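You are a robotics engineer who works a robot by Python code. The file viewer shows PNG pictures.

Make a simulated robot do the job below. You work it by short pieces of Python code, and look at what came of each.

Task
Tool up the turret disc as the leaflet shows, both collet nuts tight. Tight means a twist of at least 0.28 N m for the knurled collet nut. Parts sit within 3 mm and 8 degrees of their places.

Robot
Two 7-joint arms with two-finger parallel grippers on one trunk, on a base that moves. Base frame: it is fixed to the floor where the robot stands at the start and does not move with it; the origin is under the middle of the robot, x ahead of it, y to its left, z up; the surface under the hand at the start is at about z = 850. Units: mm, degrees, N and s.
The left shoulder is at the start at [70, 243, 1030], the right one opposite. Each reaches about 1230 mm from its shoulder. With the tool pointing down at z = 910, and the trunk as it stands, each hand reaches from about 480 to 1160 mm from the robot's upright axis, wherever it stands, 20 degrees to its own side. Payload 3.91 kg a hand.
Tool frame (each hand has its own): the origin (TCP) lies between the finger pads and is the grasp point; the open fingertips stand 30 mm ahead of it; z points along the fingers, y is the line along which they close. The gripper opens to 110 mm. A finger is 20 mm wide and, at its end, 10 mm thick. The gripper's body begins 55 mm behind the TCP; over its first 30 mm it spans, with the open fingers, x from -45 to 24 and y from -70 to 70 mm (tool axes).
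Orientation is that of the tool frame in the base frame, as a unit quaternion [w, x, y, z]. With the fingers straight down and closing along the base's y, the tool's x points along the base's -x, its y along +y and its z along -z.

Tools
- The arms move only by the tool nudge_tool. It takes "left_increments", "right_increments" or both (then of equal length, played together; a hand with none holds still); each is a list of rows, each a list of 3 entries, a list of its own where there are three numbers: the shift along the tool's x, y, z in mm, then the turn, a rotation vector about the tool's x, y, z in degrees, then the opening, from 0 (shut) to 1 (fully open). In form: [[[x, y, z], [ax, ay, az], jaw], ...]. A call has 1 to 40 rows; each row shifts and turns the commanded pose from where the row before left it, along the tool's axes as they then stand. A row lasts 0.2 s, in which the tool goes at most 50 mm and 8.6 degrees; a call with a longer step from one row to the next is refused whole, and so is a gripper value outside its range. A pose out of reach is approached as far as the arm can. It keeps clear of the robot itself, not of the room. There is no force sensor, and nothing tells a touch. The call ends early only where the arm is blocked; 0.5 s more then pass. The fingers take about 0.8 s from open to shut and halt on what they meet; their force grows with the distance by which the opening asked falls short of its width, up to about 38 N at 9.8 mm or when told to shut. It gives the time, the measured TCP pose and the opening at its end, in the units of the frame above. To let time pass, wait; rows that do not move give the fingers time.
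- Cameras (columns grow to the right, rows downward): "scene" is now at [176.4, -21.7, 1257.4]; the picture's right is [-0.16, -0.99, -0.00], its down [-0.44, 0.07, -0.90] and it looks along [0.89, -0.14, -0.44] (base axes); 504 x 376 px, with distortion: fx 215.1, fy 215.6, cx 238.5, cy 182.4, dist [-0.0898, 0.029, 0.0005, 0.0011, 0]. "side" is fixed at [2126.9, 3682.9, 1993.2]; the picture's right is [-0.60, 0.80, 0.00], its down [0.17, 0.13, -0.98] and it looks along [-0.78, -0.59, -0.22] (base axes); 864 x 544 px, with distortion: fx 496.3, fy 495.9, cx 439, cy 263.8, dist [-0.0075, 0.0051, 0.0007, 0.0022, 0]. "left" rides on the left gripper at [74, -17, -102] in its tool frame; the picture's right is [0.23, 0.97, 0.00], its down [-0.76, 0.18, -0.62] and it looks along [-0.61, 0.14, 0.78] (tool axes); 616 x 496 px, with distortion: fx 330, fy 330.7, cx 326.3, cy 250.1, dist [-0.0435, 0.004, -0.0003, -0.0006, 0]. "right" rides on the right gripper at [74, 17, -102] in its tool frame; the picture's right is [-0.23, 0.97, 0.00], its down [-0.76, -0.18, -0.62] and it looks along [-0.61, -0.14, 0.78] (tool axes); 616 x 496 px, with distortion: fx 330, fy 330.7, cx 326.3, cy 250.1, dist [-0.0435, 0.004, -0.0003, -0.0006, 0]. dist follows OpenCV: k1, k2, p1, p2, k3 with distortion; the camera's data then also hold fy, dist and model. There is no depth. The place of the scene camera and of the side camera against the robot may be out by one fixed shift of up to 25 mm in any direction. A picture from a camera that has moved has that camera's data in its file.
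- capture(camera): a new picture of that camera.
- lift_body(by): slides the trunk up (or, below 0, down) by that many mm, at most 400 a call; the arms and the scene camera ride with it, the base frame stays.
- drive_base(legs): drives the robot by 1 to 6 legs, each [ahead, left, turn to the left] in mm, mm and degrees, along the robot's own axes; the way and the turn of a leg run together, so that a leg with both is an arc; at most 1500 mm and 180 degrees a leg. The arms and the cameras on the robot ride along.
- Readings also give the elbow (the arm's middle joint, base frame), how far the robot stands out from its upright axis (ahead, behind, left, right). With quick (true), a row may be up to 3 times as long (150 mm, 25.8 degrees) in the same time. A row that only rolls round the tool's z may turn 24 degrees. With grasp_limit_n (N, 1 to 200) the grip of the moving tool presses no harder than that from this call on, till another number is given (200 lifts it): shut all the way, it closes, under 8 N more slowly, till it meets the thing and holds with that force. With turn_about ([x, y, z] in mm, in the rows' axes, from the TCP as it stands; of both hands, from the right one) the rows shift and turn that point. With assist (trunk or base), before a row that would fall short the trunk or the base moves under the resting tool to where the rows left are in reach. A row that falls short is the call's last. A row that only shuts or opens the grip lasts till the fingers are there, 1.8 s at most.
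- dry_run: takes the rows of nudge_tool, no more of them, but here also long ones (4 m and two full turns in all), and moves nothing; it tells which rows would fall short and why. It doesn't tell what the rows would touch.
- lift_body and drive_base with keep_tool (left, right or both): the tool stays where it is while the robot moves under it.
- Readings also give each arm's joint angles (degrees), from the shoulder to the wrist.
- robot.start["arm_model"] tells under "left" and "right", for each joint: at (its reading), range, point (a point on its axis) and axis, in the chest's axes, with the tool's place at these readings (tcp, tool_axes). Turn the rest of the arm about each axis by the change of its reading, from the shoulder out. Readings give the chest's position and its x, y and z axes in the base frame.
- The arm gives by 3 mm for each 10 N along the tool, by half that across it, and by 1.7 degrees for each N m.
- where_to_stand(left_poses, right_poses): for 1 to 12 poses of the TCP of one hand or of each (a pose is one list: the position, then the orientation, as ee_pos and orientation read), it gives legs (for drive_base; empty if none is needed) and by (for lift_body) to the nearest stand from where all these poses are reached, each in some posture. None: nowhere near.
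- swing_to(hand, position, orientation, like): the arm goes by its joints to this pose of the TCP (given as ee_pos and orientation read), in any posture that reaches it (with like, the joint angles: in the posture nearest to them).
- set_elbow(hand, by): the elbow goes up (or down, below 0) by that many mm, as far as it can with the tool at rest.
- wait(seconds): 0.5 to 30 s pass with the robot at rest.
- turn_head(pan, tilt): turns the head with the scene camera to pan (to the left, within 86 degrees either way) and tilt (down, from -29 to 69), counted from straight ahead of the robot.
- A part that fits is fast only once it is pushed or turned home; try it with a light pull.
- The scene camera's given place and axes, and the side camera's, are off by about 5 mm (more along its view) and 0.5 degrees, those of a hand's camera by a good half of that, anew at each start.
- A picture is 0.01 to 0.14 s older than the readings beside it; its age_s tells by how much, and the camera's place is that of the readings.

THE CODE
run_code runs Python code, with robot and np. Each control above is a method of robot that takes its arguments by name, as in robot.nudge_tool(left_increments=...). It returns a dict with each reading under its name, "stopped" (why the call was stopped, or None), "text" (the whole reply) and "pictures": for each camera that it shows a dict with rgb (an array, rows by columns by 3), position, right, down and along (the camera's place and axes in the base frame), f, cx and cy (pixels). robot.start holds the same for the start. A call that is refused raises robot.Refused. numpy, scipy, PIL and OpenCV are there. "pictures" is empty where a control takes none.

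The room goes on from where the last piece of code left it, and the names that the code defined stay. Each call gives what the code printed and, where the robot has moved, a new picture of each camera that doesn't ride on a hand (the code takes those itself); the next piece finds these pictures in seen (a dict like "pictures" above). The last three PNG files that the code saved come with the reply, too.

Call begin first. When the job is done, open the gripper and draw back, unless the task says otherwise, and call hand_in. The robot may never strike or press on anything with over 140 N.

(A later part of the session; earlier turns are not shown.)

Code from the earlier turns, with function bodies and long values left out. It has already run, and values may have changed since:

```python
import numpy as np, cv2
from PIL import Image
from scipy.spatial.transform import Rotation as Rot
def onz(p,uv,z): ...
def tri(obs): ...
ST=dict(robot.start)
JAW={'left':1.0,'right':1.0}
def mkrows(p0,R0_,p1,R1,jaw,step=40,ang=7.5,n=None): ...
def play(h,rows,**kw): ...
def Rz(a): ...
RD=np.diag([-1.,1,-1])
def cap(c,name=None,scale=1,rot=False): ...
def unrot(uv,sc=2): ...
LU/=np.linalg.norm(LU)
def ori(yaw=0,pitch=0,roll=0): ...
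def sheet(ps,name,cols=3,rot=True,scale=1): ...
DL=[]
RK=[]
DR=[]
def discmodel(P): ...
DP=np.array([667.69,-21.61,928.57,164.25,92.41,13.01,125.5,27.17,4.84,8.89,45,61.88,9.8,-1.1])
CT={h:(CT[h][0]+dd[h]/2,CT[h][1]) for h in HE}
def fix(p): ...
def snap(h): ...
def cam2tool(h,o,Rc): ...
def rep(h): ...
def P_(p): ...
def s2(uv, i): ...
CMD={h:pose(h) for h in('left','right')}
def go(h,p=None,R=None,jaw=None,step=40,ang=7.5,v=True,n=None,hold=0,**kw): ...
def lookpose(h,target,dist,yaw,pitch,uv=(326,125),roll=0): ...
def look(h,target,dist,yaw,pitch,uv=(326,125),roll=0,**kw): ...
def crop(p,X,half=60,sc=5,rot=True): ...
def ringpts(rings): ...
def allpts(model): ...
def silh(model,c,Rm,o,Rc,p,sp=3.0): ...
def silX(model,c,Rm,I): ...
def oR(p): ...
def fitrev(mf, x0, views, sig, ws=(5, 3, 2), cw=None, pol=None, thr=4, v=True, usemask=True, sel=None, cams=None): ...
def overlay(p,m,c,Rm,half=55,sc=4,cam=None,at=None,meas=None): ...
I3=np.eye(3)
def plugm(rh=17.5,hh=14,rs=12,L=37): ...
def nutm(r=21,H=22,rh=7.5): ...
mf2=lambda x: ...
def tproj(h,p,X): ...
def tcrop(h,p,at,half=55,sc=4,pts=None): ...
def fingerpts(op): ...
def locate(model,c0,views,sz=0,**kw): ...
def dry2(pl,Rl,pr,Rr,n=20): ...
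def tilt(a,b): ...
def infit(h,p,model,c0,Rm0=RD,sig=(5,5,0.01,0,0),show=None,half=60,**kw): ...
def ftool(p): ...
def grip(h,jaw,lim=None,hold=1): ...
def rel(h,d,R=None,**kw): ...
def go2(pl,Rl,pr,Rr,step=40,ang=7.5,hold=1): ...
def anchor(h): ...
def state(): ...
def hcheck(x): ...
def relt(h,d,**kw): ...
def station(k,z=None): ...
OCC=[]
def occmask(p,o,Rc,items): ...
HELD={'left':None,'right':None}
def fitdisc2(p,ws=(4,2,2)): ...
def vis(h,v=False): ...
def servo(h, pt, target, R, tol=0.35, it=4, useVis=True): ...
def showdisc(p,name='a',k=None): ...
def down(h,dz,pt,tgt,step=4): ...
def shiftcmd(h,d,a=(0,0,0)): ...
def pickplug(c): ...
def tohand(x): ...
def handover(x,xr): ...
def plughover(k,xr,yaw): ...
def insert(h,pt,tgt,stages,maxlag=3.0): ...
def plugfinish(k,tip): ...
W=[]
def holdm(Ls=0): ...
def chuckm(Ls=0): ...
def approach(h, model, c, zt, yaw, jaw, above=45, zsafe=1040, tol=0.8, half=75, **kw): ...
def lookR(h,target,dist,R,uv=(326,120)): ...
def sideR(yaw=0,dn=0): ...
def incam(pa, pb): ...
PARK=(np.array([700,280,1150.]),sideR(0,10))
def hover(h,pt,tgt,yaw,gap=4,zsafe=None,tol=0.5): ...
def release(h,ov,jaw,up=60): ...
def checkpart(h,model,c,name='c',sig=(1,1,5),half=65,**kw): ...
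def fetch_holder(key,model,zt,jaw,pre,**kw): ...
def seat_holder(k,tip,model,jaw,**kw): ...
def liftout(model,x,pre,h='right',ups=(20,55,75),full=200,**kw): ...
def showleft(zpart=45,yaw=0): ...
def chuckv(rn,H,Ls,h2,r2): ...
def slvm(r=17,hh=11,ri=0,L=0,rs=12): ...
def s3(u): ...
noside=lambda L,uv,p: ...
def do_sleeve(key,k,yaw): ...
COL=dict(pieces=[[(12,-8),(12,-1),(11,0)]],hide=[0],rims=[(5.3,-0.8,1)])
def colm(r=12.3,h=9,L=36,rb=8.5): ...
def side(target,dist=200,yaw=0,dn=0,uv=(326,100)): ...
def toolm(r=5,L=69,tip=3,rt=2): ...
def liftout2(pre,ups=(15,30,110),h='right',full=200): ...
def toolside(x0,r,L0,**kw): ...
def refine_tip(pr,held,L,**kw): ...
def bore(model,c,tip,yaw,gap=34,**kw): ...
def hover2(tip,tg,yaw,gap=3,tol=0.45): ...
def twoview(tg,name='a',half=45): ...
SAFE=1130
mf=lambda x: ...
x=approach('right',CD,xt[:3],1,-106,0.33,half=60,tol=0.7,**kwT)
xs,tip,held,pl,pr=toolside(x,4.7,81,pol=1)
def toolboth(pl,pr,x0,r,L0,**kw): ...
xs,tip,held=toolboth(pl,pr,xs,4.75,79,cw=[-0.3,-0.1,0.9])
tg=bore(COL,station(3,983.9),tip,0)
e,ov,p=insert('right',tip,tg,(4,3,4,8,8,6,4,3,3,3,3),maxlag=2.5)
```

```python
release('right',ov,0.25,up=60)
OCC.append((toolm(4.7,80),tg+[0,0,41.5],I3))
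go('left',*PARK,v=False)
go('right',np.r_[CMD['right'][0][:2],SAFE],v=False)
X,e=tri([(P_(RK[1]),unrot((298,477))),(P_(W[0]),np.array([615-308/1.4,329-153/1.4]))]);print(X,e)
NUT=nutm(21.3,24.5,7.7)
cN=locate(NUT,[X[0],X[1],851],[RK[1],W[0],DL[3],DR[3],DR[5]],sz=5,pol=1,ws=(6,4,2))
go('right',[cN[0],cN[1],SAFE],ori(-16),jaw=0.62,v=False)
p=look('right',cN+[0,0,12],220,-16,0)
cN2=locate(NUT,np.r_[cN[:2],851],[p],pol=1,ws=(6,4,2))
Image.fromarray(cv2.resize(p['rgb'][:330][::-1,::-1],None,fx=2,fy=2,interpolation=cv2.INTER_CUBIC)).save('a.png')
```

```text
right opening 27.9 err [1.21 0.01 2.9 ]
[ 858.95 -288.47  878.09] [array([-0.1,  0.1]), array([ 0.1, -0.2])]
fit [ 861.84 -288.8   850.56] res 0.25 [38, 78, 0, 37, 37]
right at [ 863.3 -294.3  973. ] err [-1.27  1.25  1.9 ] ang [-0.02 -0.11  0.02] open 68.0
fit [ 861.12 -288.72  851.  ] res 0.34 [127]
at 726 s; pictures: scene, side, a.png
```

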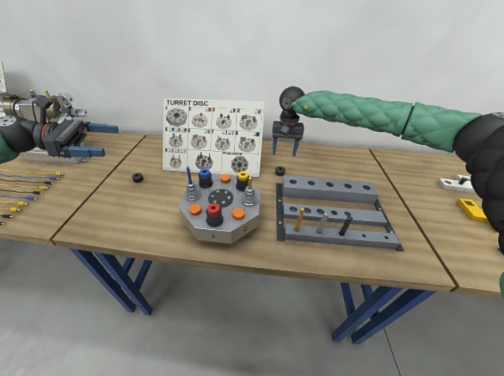

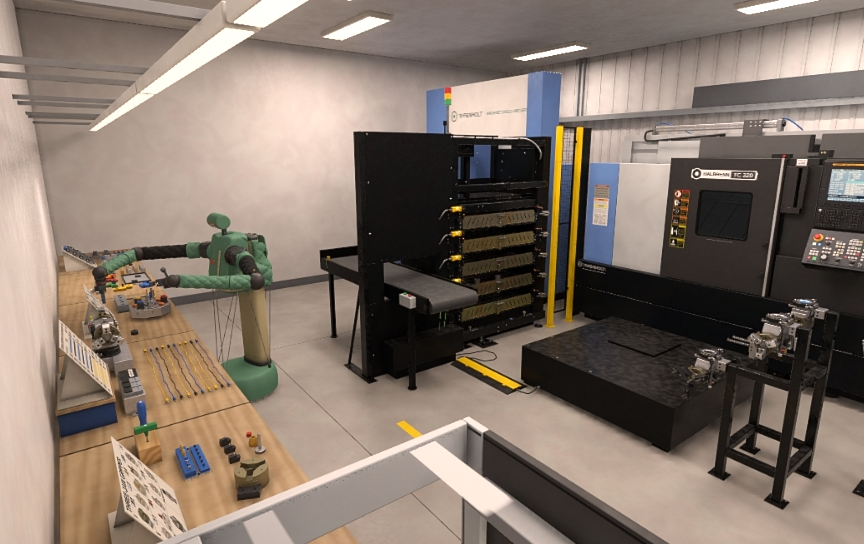

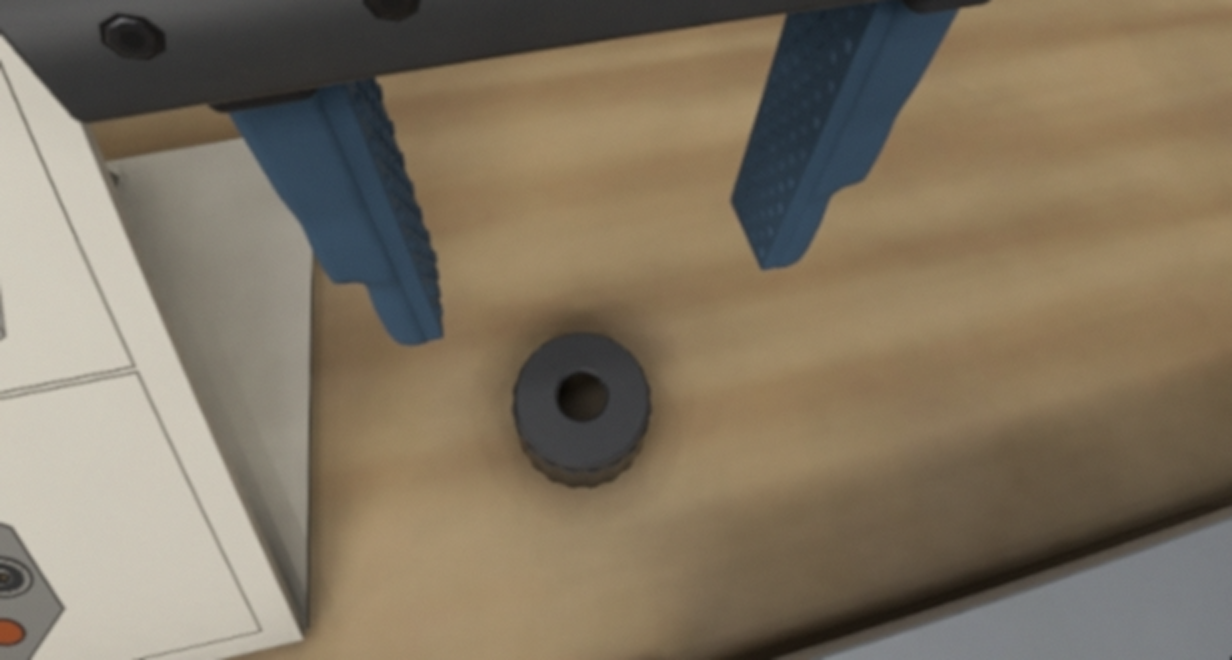

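```python
cor=onz(P_(p),np.array([615-304/2,329-640/2]),852);print(cor,(cN2-cor)@LU,(cN2-cor)@np.cross([0,0,1],LU))
state()
sc=cap('scene');Image.fromarray(cv2.resize(sc['rgb'][60:200,220:360],None,fx=6,fy=6,interpolation=cv2.INTER_CUBIC)).save('a.png')
print(robot.dry_run(right_increments=[[[0,0,0],[0,0,22.5],0.6]]*12+[[[0,0,45],[0,0,0],0.6]]*2)['text'])
```

```text
[ 844.69 -191.83  852.  ] 88.43668612044954 42.85368596505458
L [66.1, 70.2, -63.6, 110.0, -23.2, 54.5, -75.8] [272.5, 740.2, 1142.7] R [88.3, 47.0, -92.3, 90.4, -91.5, 85.9, -120.4] [465.0, -612.2, 1199.1] chest [11.3, 0.7, 1214.2]
every row is in reach
at 726 s; pictures: scene, side, a.png
```

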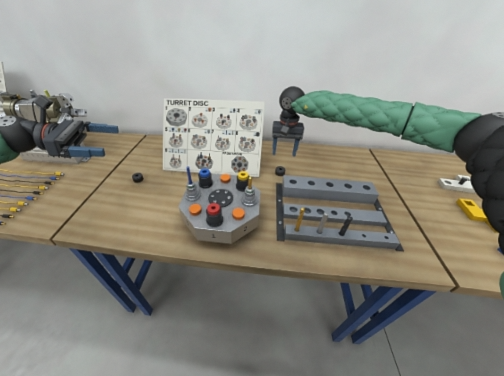

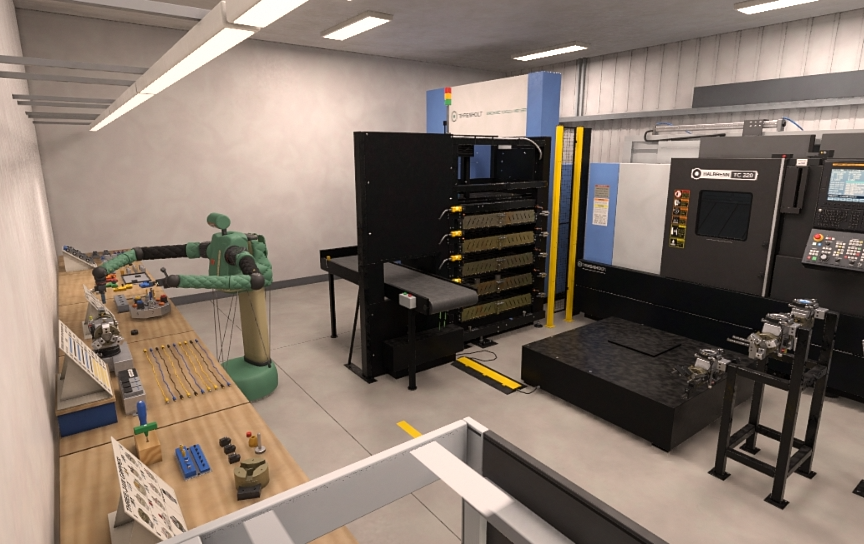

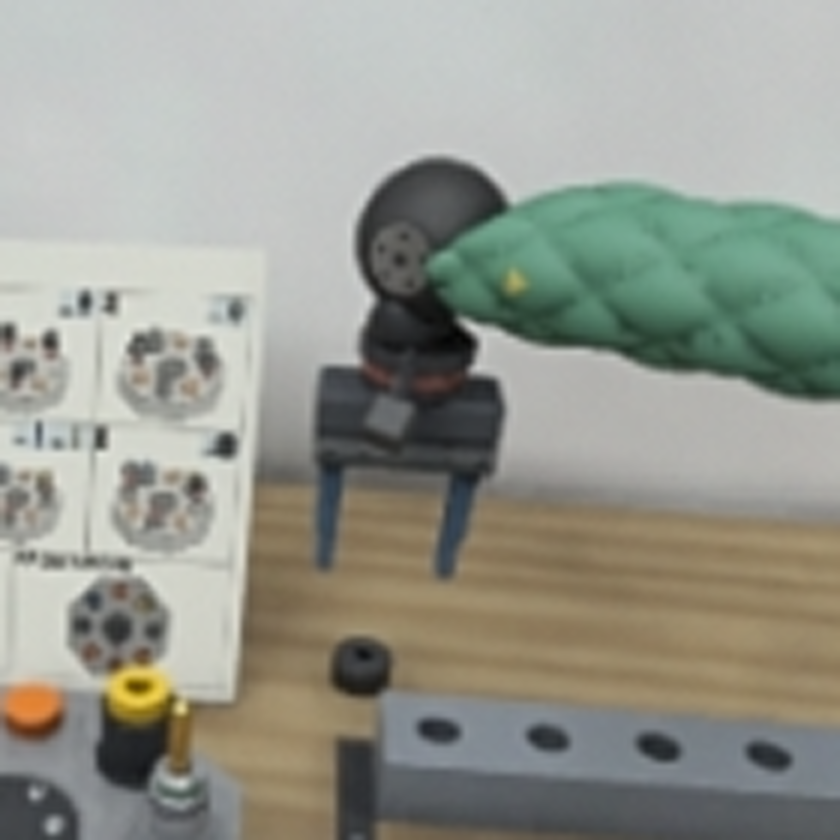

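```python
def approach2(h,model,c,zt,yaw,jaw,above=40,tolx=0.6,toly=0.8,half=75,**kw):
    c=np.array(c,float);R=ori(yaw)
    go(h,[c[0],c[1],c[2]+zt+above],R,jaw=jaw,step=20,hold=2,v=False)
    p=snap(h);t,Rt=ftool(p)
    x=infit(h,p,model,Rt.T@(c-t),half=half,**kw);i1=infit.im
    assert np.hypot(*x[:2])<6
    relt(h,[0.7*x[0],0.7*x[1],x[2]-zt],step=10,hold=2,v=False)
    for i in range(5):
        p=snap(h);t,Rt=ftool(p)
        x=infit(h,p,model,[0,0,t[2]-c[2]],half=half,**kw)
        if (abs(x[0])<tolx and abs(x[1])<toly) or i==4: break
        assert np.hypot(*x[:2])<4
        relt(h,[0.7*x[0],0.7*x[1],0],hold=2,v=False)
    print('  part in base',t+Rt@x[:3],'tilt',Rot.from_matrix(Rt@R.T).as_rotvec(degrees=True))
    sheet([i1,infit.im],'a',cols=2)
    return x
x=approach2('right',NUT,cN2,33,-16,0.56,pol=1)
x,x2=liftout(NUT,x,0.47,ups=(10,40,200),pol=1)
```

```text
fit [-0.13 -0.83 73.31  0.    0.  ] res 0.32 [139]
fit [-0.22 -0.86 35.49  0.    0.  ] res 0.44 [151]
fit [ 0.08  0.32 34.52  0.    0.  ] res 0.42 [148]
  part in base [ 860.78 -289.43  851.  ] tilt [ 0.   -0.04  0.04]
right opening 51.7 err [-0.33  0.82  2.31]
right opening 42.7 err [-0.63  0.92  2.41]
right opening 42.1 err [-0.63  0.92  2.41]
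fit [-0.59  0.48 34.52  0.    0.  ] res 0.41 [117]
fit [-0.5   0.48 34.32  0.    0.  ] res 0.33 [93]
at 737 s; pictures: scene, side, a.png, b.png
```

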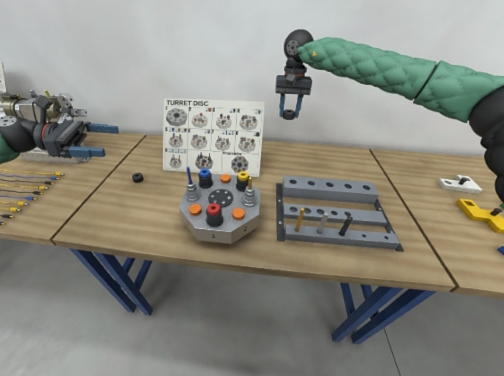

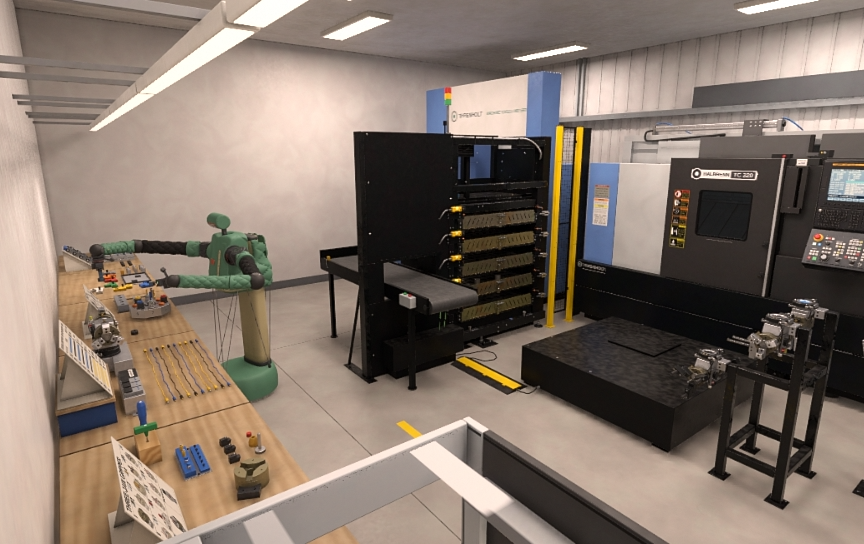

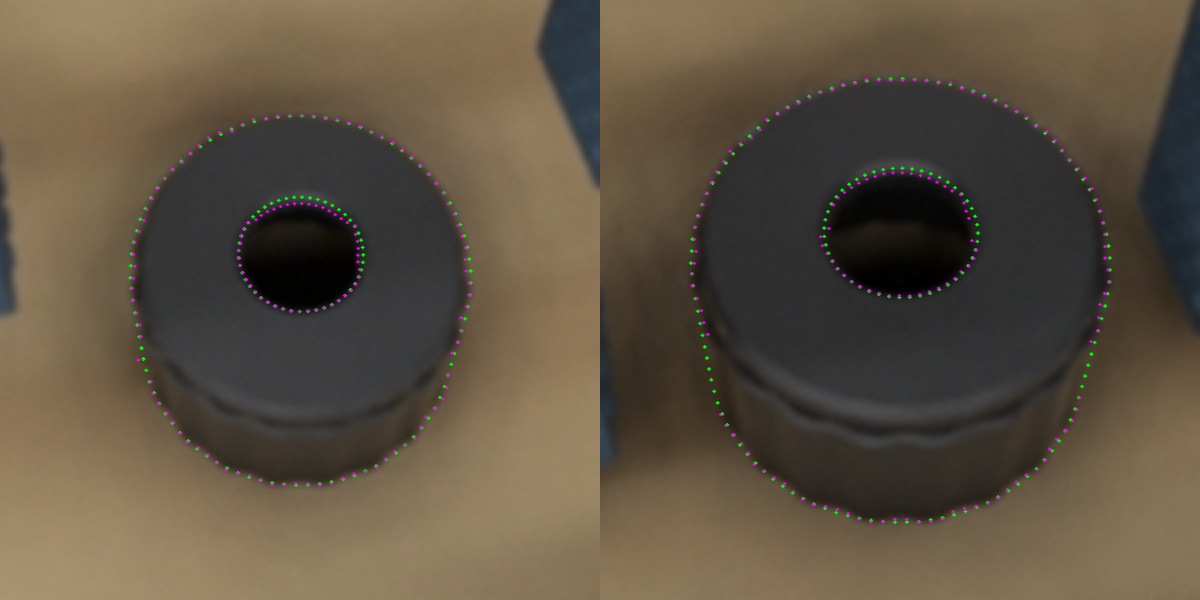

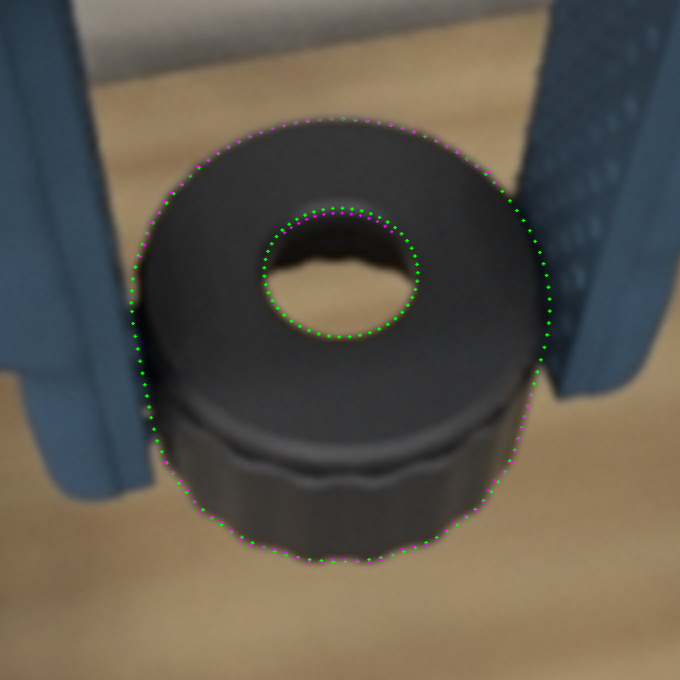

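```python
xn=np.array([-0.55,0.45,34.4]);HELD['right']=(NUT,xn,RD)
ax3=np.r_[station(3)[:2]+[0.05,0.2],DP[2]+45]
YAW0=50
R=ori(YAW0)
go('right',ax3+[0,0,130]-R@xn,R,v=False);state()
go('right',ax3+[0,0,66]-R@xn,R,step=20,hold=2,v=False)
p=servo('right',xn,ax3+[0,0,58],R,tol=0.6,it=3)
WATCH3=lookR('left',station(3,985),360,sideR(10,12),(326,100));print(WATCH3[0])
go('left',*WATCH3,hold=1);state()
twoview(ax3+[0,0,40],half=55);
```

```text
L [66.4, 70.1, -64.2, 109.9, -23.1, 54.4, -75.9] [274.3, 740.2, 1146.1] R [96.9, 43.5, -83.8, 119.8, -80.8, 96.7, -152.8] [484.4, -589.0, 1270.2] chest [10.5, 3.4, 1215.7]
 servo err [-0.84 -0.56 -9.3 ] [-0.11  0.11  0.29]
 servo err [ 0.    0.61 -0.22] [-0.07  0.05  0.32]
 servo err [ 0.03  0.42 -0.51] [-0.09  0.04  0.32]
[ 603.62  120.52 1047.85]
left at [ 602.5  121.2 1047.2] err [-1.12  0.68 -0.65] ang [-0.02 -0.03  0.15] open 109.4
L [65.0, 67.0, -77.1, 129.8, -44.4, 20.4, -62.1] [292.7, 725.5, 1115.8] R [92.7, 43.8, -87.3, 121.0, -86.5, 92.7, -152.4] [482.0, -591.3, 1233.6] chest [10.3, 2.0, 1211.7]
at 745 s; pictures: scene, side, a.png
```

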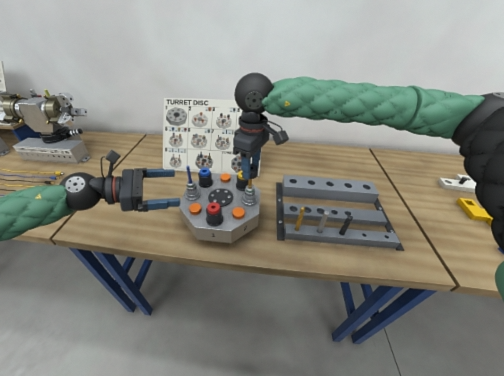

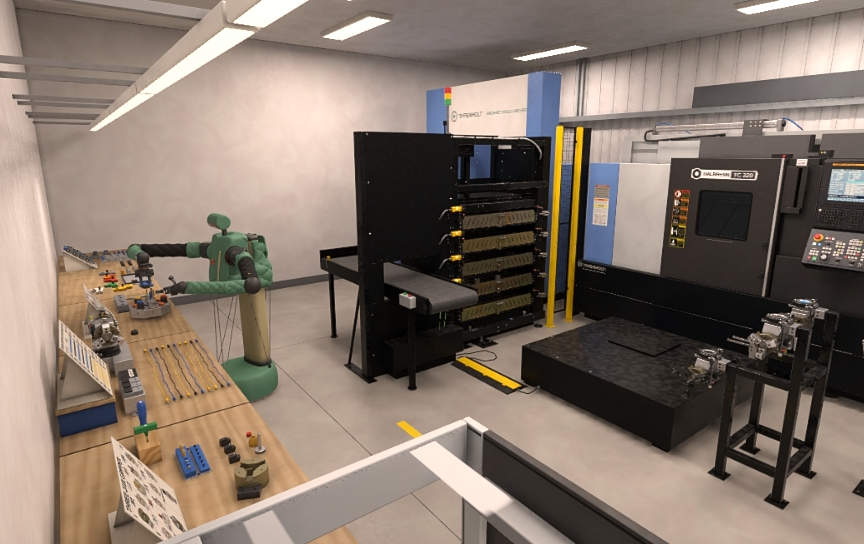

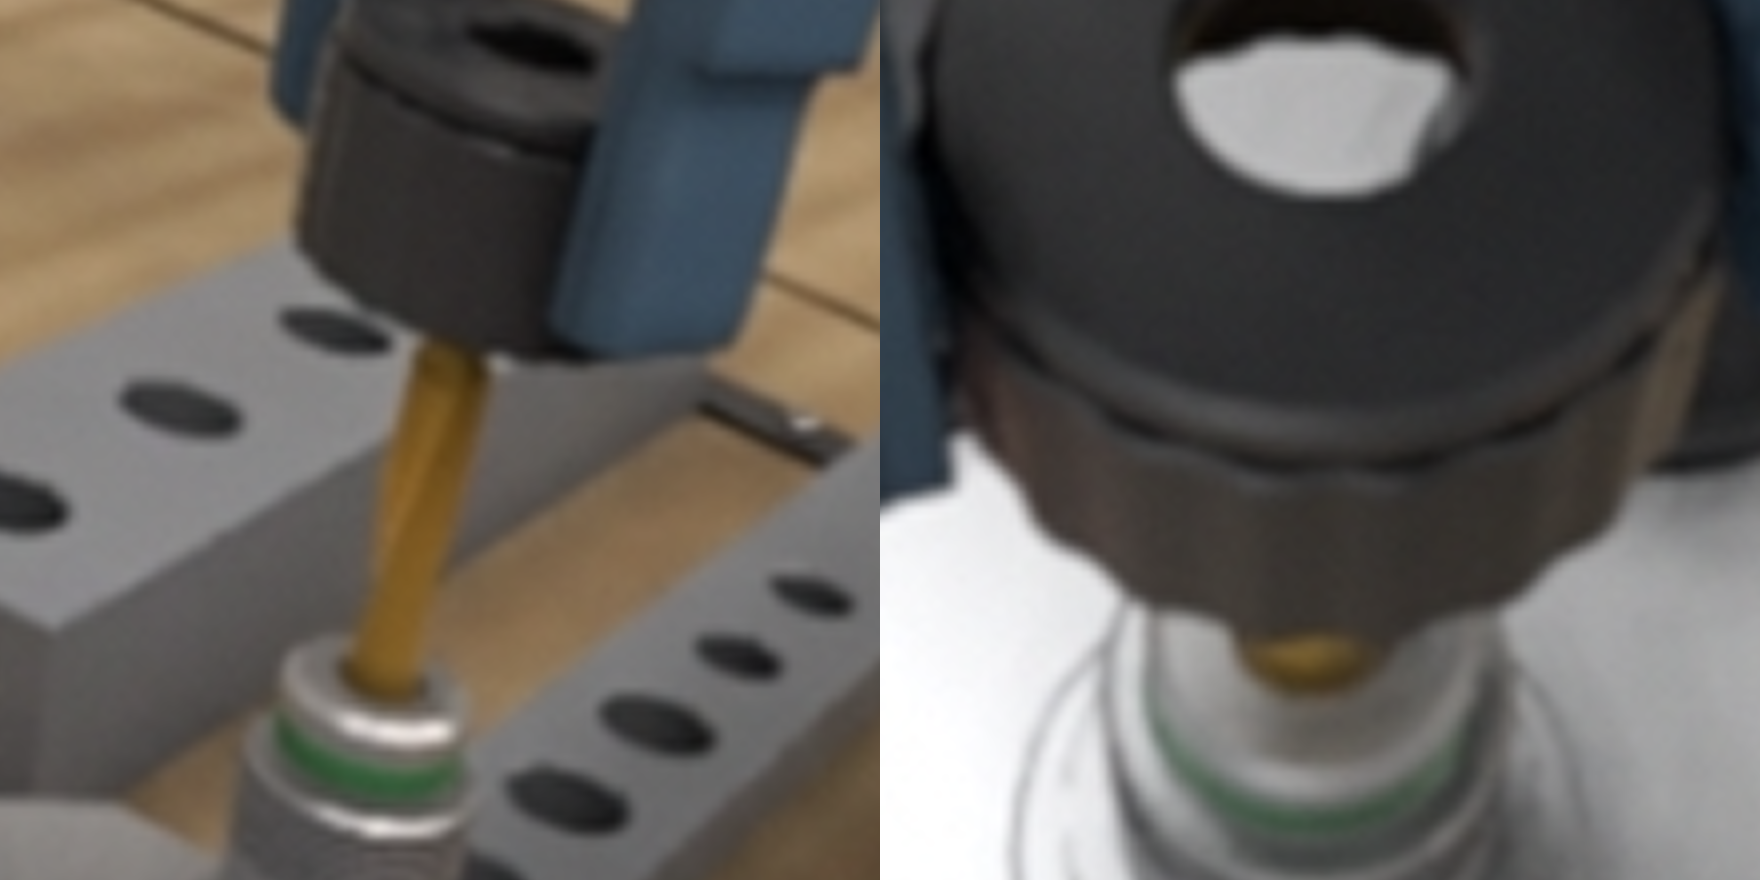

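```python
e,ov,p=insert('right',xn,ax3,(20,5,5,10,12),maxlag=2.5)
assert ov<2.5
p=servo('right',xn,ax3+[0,0,4],R,tol=0.5,it=3)
e,ov,p=insert('right',xn,ax3,(3,2,2,2,2,2,2,2,2),maxlag=1.8)
twoview(ax3+[0,0,10],half=55);
```

```text
down 20 pt-tgt [ 0.14  0.   37.73] lag [0.93 0.05 1.21] tilt [ 0.04 -0.07 -0.36] 42.1
down 5 pt-tgt [ 0.19 -0.23 33.48] lag [ 1.01 -0.22  1.95] tilt [ 0.09 -0.02 -0.29] 42.1
down 5 pt-tgt [-0.04 -0.64 28.15] lag [ 0.74 -0.61  1.62] tilt [ 0.07 -0.09 -0.29] 42.1
down 10 pt-tgt [ 0.21 -0.32 17.89] lag [ 1.   -0.28  1.36] tilt [ 0.06 -0.06 -0.34] 42.1
down 12 pt-tgt [-0.38 -0.75  7.02] lag [ 0.4  -0.73  2.5 ] tilt [ 0.08 -0.09 -0.34] 42.1
 servo err [ 0.4   0.74 -3.02] [-0.08  0.09  0.33]
 servo err [-0.93 -0.33  0.35] [-0.08  0.12  0.37]
 servo err [ 0.22 -0.6   0.05] [-0.08  0.08  0.32]
 servo err [ 0.33  0.28 -0.45] [-0.02  0.07  0.28]
down 3 pt-tgt [-0.21 -0.18  1.43] lag [ 0.74 -0.16  2.59] tilt [ 0.09 -0.09 -0.32] 42.1
down 2 pt-tgt [-0.41 -0.98 -1.01] lag [ 0.55 -0.96  2.16] tilt [ 0.1  -0.07 -0.3 ] 42.1
down 2 pt-tgt [-0.57 -0.78 -2.59] lag [ 0.38 -0.73  2.58] tilt [ 0.04 -0.09 -0.35] 42.1
down 2 pt-tgt [-0.59 -0.42 -4.16] lag [ 0.44 -0.26  3.01] tilt [-0.14  0.03 -0.25] 42.1
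down 2 pt-tgt [-0.43 -0.38 -4.33] lag [ 0.63 -0.28  4.84] tilt [-0.04  0.09 -0.27] 42.1
contact, overtravel 2.2
at 756 s; pictures: scene, side, a.png
```

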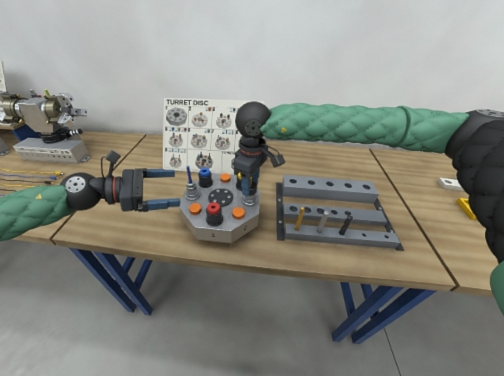

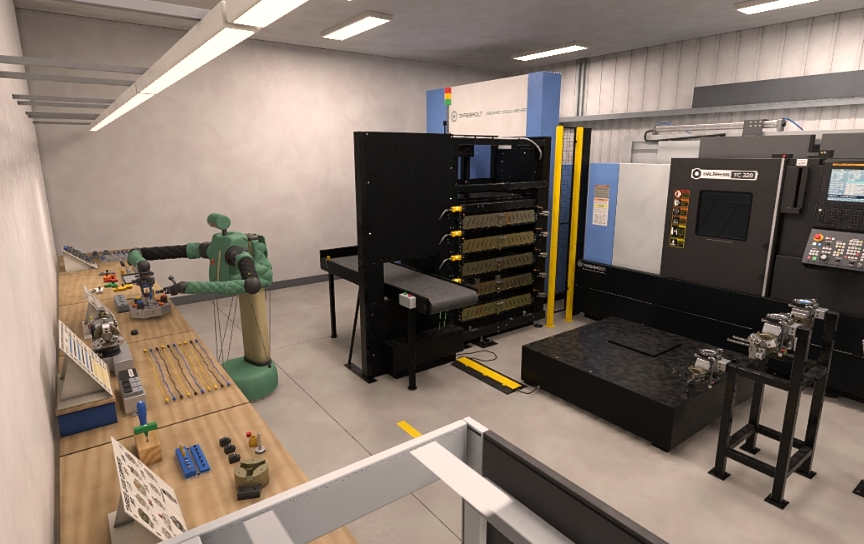

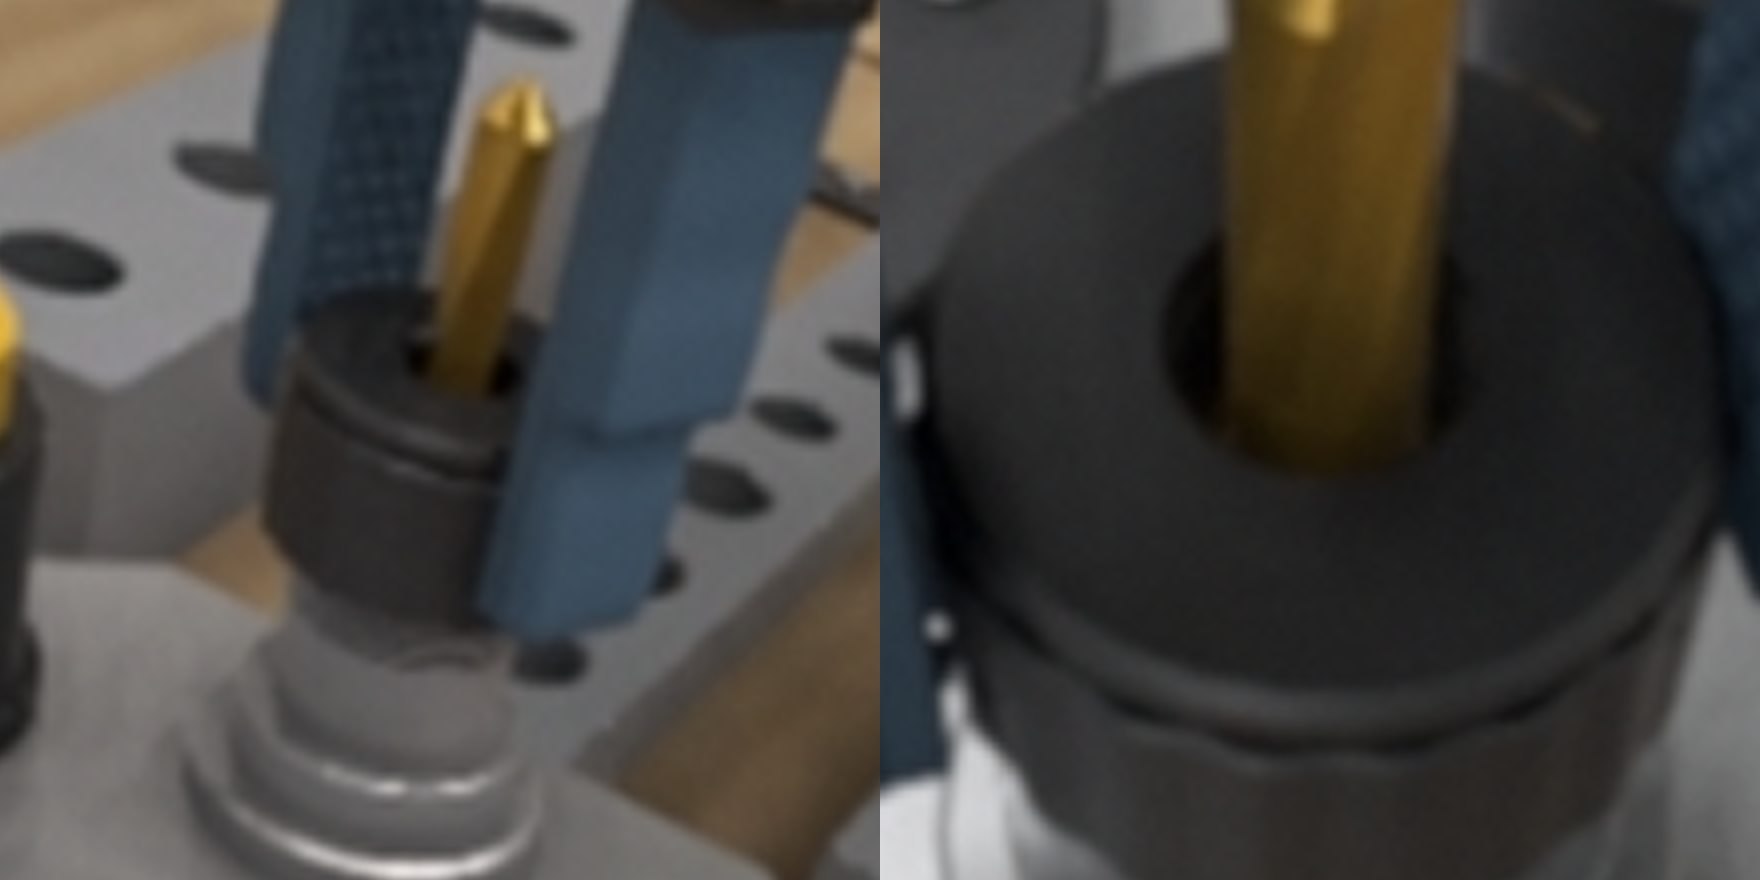

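```python
def twist(h,deg,pt,dz=0,ang=6,hold=2):
    # deg>0 clockwise seen from above, about the tool point pt; dz>0 goes down
    n=max(1,int(np.ceil(abs(deg)/ang)));p0,R0_=CMD[h];c=p0+R0_@pt;rows=[];p,R=p0,R0_
    for i in range(1,n+1):
        R1=Rz(-deg*i/n)@R0_;p1=c-[0,0,dz*i/n]-R1@pt
        rows+=mkrows(p,R,p1,R1,JAW[h],n=1);p,R=p1,R1
    r=play(h,rows+[[[0,0,0],[0,0,0],float(JAW[h])]]*hold);CMD[h]=(p,R)
    if r.get('stopped') or 'short' in r['text']: print(r['text']);raise RuntimeError('stopped')
def yawof(R): return np.degrees(np.arctan2(-R[1,0],-R[0,0]))
LOG=[]
def nutstate(h,pt,ax,tag=''):
    t,Rt,p=vis(h);e=t+Rt@pt-ax;a=Rot.from_matrix(Rt@CMD[h][1].T).as_rotvec(degrees=True)
    print(tag,'yaw %.0f'%yawof(Rt),'nut',e,'lag',t-CMD[h][0],'rot',a,'j7',ST[h+'_joint angles'][6],'op',ST[h+'_opening'])
    return e,t-CMD[h][0],a,p
ims=[];ims2=[]
def shots(p,ax,other='left'):
    pl=snap(other);ims.append(crop(pl,ax+[0,0,20],42,3,rot=False));ims2.append(tcrop(p['h'],p,[0,0,18],63,2))
e,lag,a,p=nutstate('right',xn,ax3);shots(p,ax3)
for i in range(5):
    twist('right',30,xn)
    e,lag,a,p=nutstate('right',xn,ax3);shots(p,ax3)
    if a[2]>1.0: break
sheet(ims+ims2,'a',cols=len(ims))
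```

```text
yaw 50 nut [-0.41 -0.4  -4.3 ] lag [ 0.64 -0.29  4.86] rot [-0.04  0.08 -0.26] j7 -152.6 op 42.1
 yaw 20 nut [-0.46 -0.34 -4.65] lag [ 0.48 -0.26  4.52] rot [ 0.01 -0.12  0.15] j7 -122.9 op 42.1
 yaw -10 nut [-0.5  -0.38 -4.75] lag [ 0.45 -0.36  4.42] rot [ 0.1  -0.1   0.02] j7 -92.8 op 42.1
 yaw -40 nut [-0.7  -0.15 -4.62] lag [ 0.25 -0.1   4.55] rot [ 0.03 -0.08  0.08] j7 -62.9 op 42.1
vis [ 641.53 -109.85 1003.41] res 0.19 45 [ 0.13  0.24  0.41 -0.01 -0.    0.01]
 yaw -70 nut [-0.45  0.18 -4.56] lag [0.49 0.21 4.61] rot [ 0.07 -0.11  0.1 ] j7 -32.9 op 42.1
vis [ 641.96 -109.63 1003.11] res 0.16 32 [ 0.27  0.57  0.08 -0.01  0.01  0.  ]
 yaw -100 nut [-0.33  0.04 -4.86] lag [0.65 0.17 4.3 ] rot [-0.1  -0.04  0.02] j7 -2.9 op 42.1
at 763 s; pictures: scene, side, a.png
```

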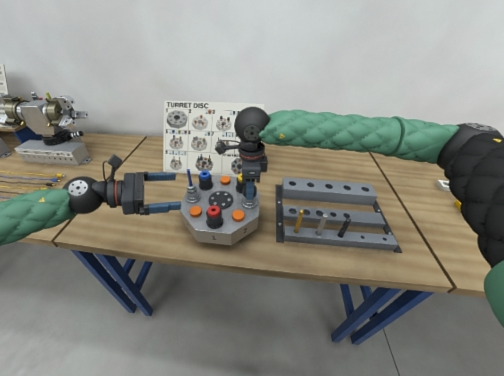

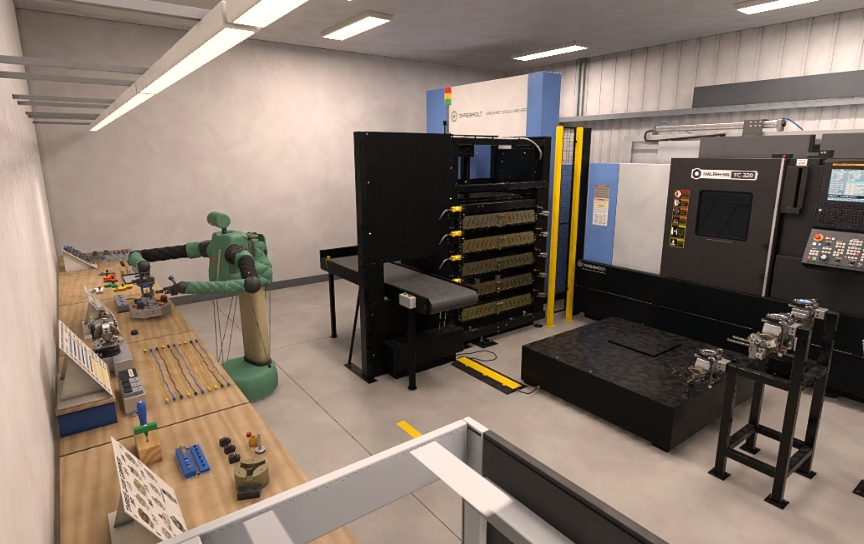

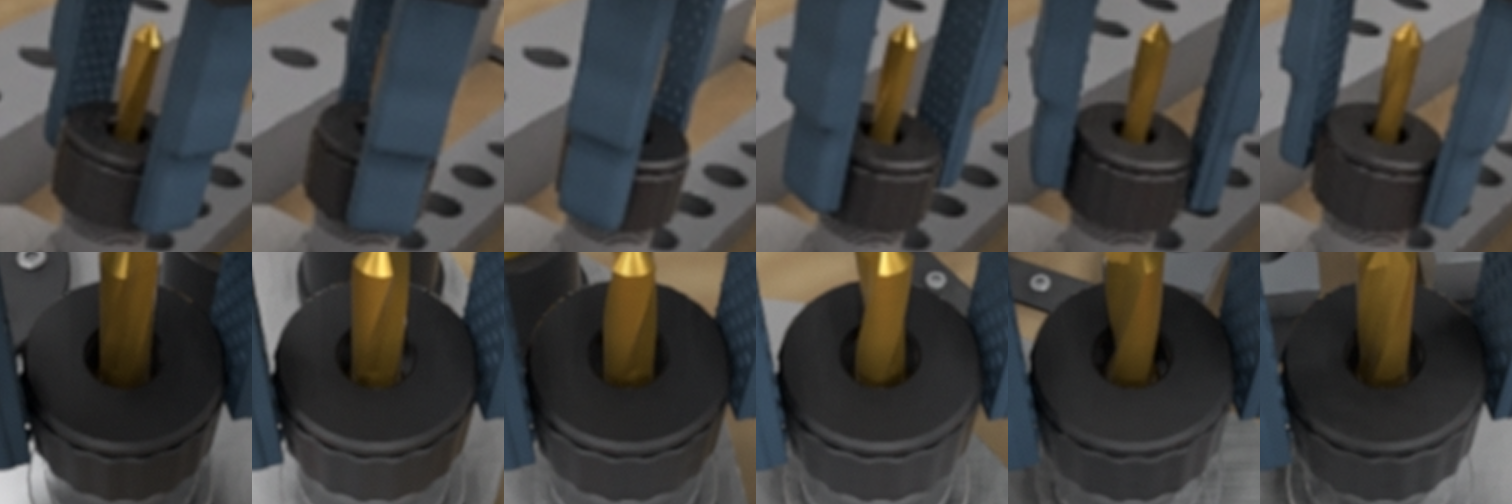

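```python
ims=[];ims2=[]
for i in range(5):
    twist('right',32,xn,dz=0.15)
    e,lag,a,p=nutstate('right',xn,ax3);shots(p,ax3)
    if a[2]>1.0: break
sheet(ims+ims2,'a',cols=len(ims))
```

```text
vis [ 642.52 -109.51 1003.12] res 0.26 48 [ 0.29 -0.63 -0.16  0.02 -0.    0.02]
 yaw -132 nut [-0.04  0.17 -4.85] lag [0.83 0.21 4.47] rot [ 0.07 -0.23  0.13] j7 28.8 op 42.1
 yaw -164 nut [-0.07  0.06 -5.28] lag [0.84 0.17 4.19] rot [-0.04 -0.17 -0.07] j7 60.9 op 42.1
 yaw 164 nut [ 0.58 -0.16 -5.36] lag [ 1.47 -0.05  4.26] rot [-0.06 -0.19  0.16] j7 92.6 op 42.1
 yaw 132 nut [ 0.49 -0.27 -5.63] lag [ 1.44 -0.17  4.14] rot [-0.03 -0.1   0.28] j7 124.4 op 42.1
 yaw 100 nut [ 0.5  -0.4  -5.58] lag [ 1.53 -0.37  4.33] rot [0.08 0.03 0.23] j7 156.4 op 42.1
at 772 s; pictures: scene, side, a.png
```

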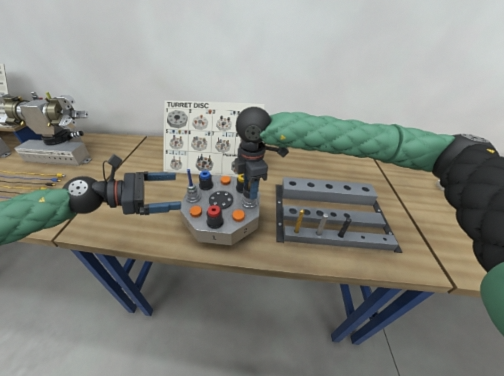

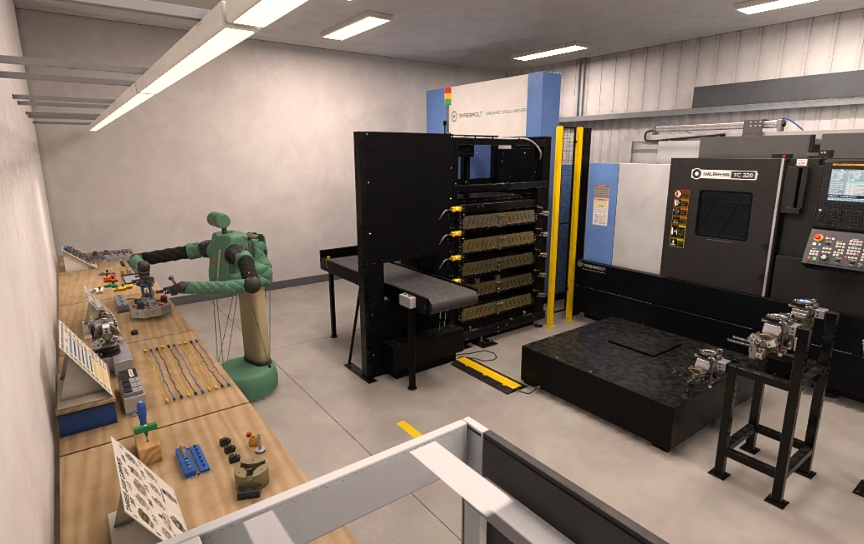

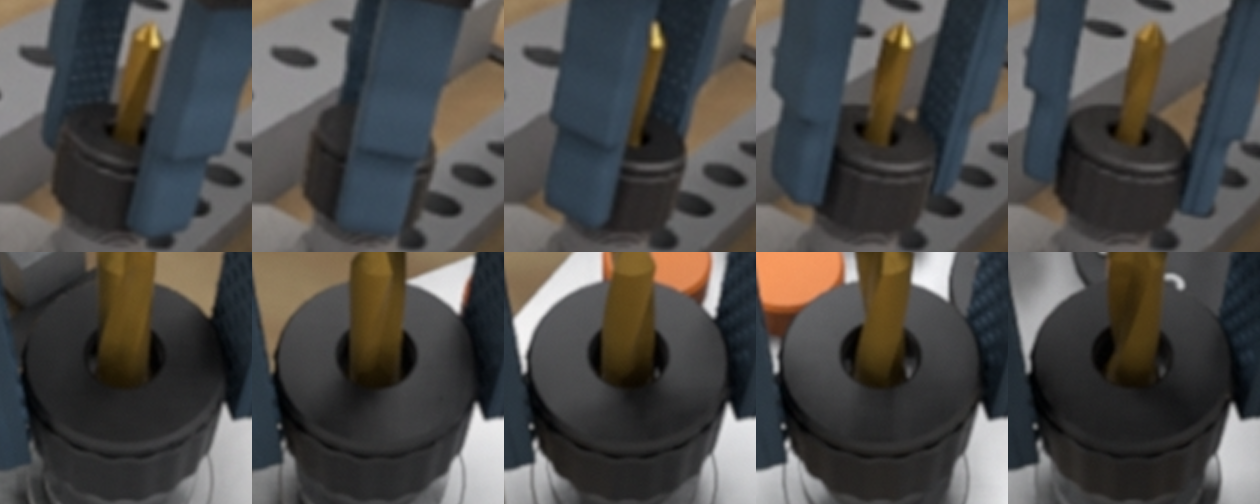

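```python
def regrip(h,pt,ax,znut,back=310,press=1.0,unload=2.0,lim=200,yaw=None):
    rel(h,[0,0,unload],v=False)
    grip(h,0.5)
    twist(h,-back,pt,ang=8)
    R=ori(yawof(CMD[h][1]))
    p=servo(h,pt,ax+[0,0,znut],R,tol=0.45,it=3)
    grip(h,0.44);grip(h,0,12);grip(h,0,lim)
    if press: rel(h,[0,0,-press],hold=1,v=False)
def stroke(h,pt,ax,n=10,deg=31,thr=0.75,other='left'):
    global ims,ims2
    ims=[];ims2=[];out=[]
    e,lag,a,p=nutstate(h,pt,ax,'start')
    for i in range(n):
        twist(h,deg,pt,dz=deg/360*1.5)
        e,lag,a,p=nutstate(h,pt,ax);shots(p,ax,other);out.append((e,lag,a,p))
        if a[2]>thr: print('wind-up');break
    k=max(0,len(ims)-7);sheet(ims[k:]+ims2[k:],'a',cols=len(ims)-k)
    return out
xn=np.array([-0.2,0.4,34.4]);ax3=np.r_[station(3)[:2],DP[2]+45]
regrip('right',xn,ax3,-5.6)
out=stroke('right',xn,ax3)
```

```text
right opening 55.3 err [-0.09 -1.31  4.15]
 servo err [ 0.37  0.81 -0.71] [ 0.08 -0.05 -0.09]
 servo err [-0.7  -0.09 -0.31] [ 0.04 -0.04 -0.09]
 servo err [ 0.66 -0.05  0.1 ] [ 0.01  0.01 -0.08]
 servo err [-0.58  0.07  0.39] [ 0.06 -0.09 -0.08]
right opening 48.0 err [-0.28 -1.12  4.13]
right opening 42.3 err [-0.38 -1.02  4.43]
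right opening 42.0 err [-0.58 -0.92  4.53]
start yaw 50 nut [ 0.15 -0.21 -5.49] lag [ 0.67 -0.67  4.31] rot [-0.02  0.03  0.23] j7 -153.1 op 42.0
 yaw 19 nut [ 0.19 -0.17 -5.8 ] lag [ 0.71 -0.78  4.12] rot [0.22 0.03 0.15] j7 -122.3 op 42.0
 yaw -12 nut [ 0.08 -0.11 -5.75] lag [ 0.53 -0.59  4.31] rot [ 0.01 -0.09  0.31] j7 -91.3 op 42.0
 yaw -43 nut [ 0.26 -0.25 -5.76] lag [ 0.68 -0.82  4.42] rot [ 0.15 -0.14  0.15] j7 -60.2 op 42.0
vis [ 642.07 -110.78 1002.36] res 0.23 42 [ 0.43 -0.75  0.37  0.02  0.01  0.01]
 yaw -74 nut [-0.05 -0.13 -5.6 ] lag [ 0.4  -0.79  4.71] rot [ 0.3  -0.08  0.16] j7 -29.4 op 42.0
vis [ 642.17 -110.64 1002.38] res 0.23 34 [ 0.26 -0.66  0.51  0.02  0.01  0.01]
 yaw -105 nut [-0.07 -0.24 -5.59] lag [ 0.4  -0.86  4.85] rot [ 0.24 -0.05  0.15] j7 1.5 op 42.0
vis [ 642.29 -111.19 1001.54] res 0.31 56 [ 0.07 -0.96  0.85  0.02  0.01  0.01]
 yaw -136 nut [-0.1  -0.85 -6.43] lag [ 0.32 -1.54  4.14] rot [ 0.36 -0.13 -0.06] j7 32.7 op 42.0
vis [ 642.63 -110.84 1001.51] res 0.37 87 [ 0.2  -0.58  0.3   0.01  0.01  0.01]
 yaw -167 nut [-0.01 -0.55 -6.46] lag [ 0.43 -1.2   4.24] rot [ 0.3  -0.11  0.07] j7 63.5 op 42.0
 yaw 162 nut [ 0.22 -0.48 -6.62] lag [ 0.76 -1.06  4.21] rot [ 0.16  0.06 -0.05] j7 94.4 op 42.0
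 yaw 131 nut [ 0.09 -0.23 -6.62] lag [ 0.66 -0.64  4.34] rot [-0.11  0.11  0.02] j7 125.4 op 42.0
 yaw 100 nut [ 0.36  0.27 -6.96] lag [ 0.92 -0.21  4.13] rot [ 0.    0.09 -0.04] j7 156.4 op 42.0
at 804 s; pictures: scene, side, a.png
```

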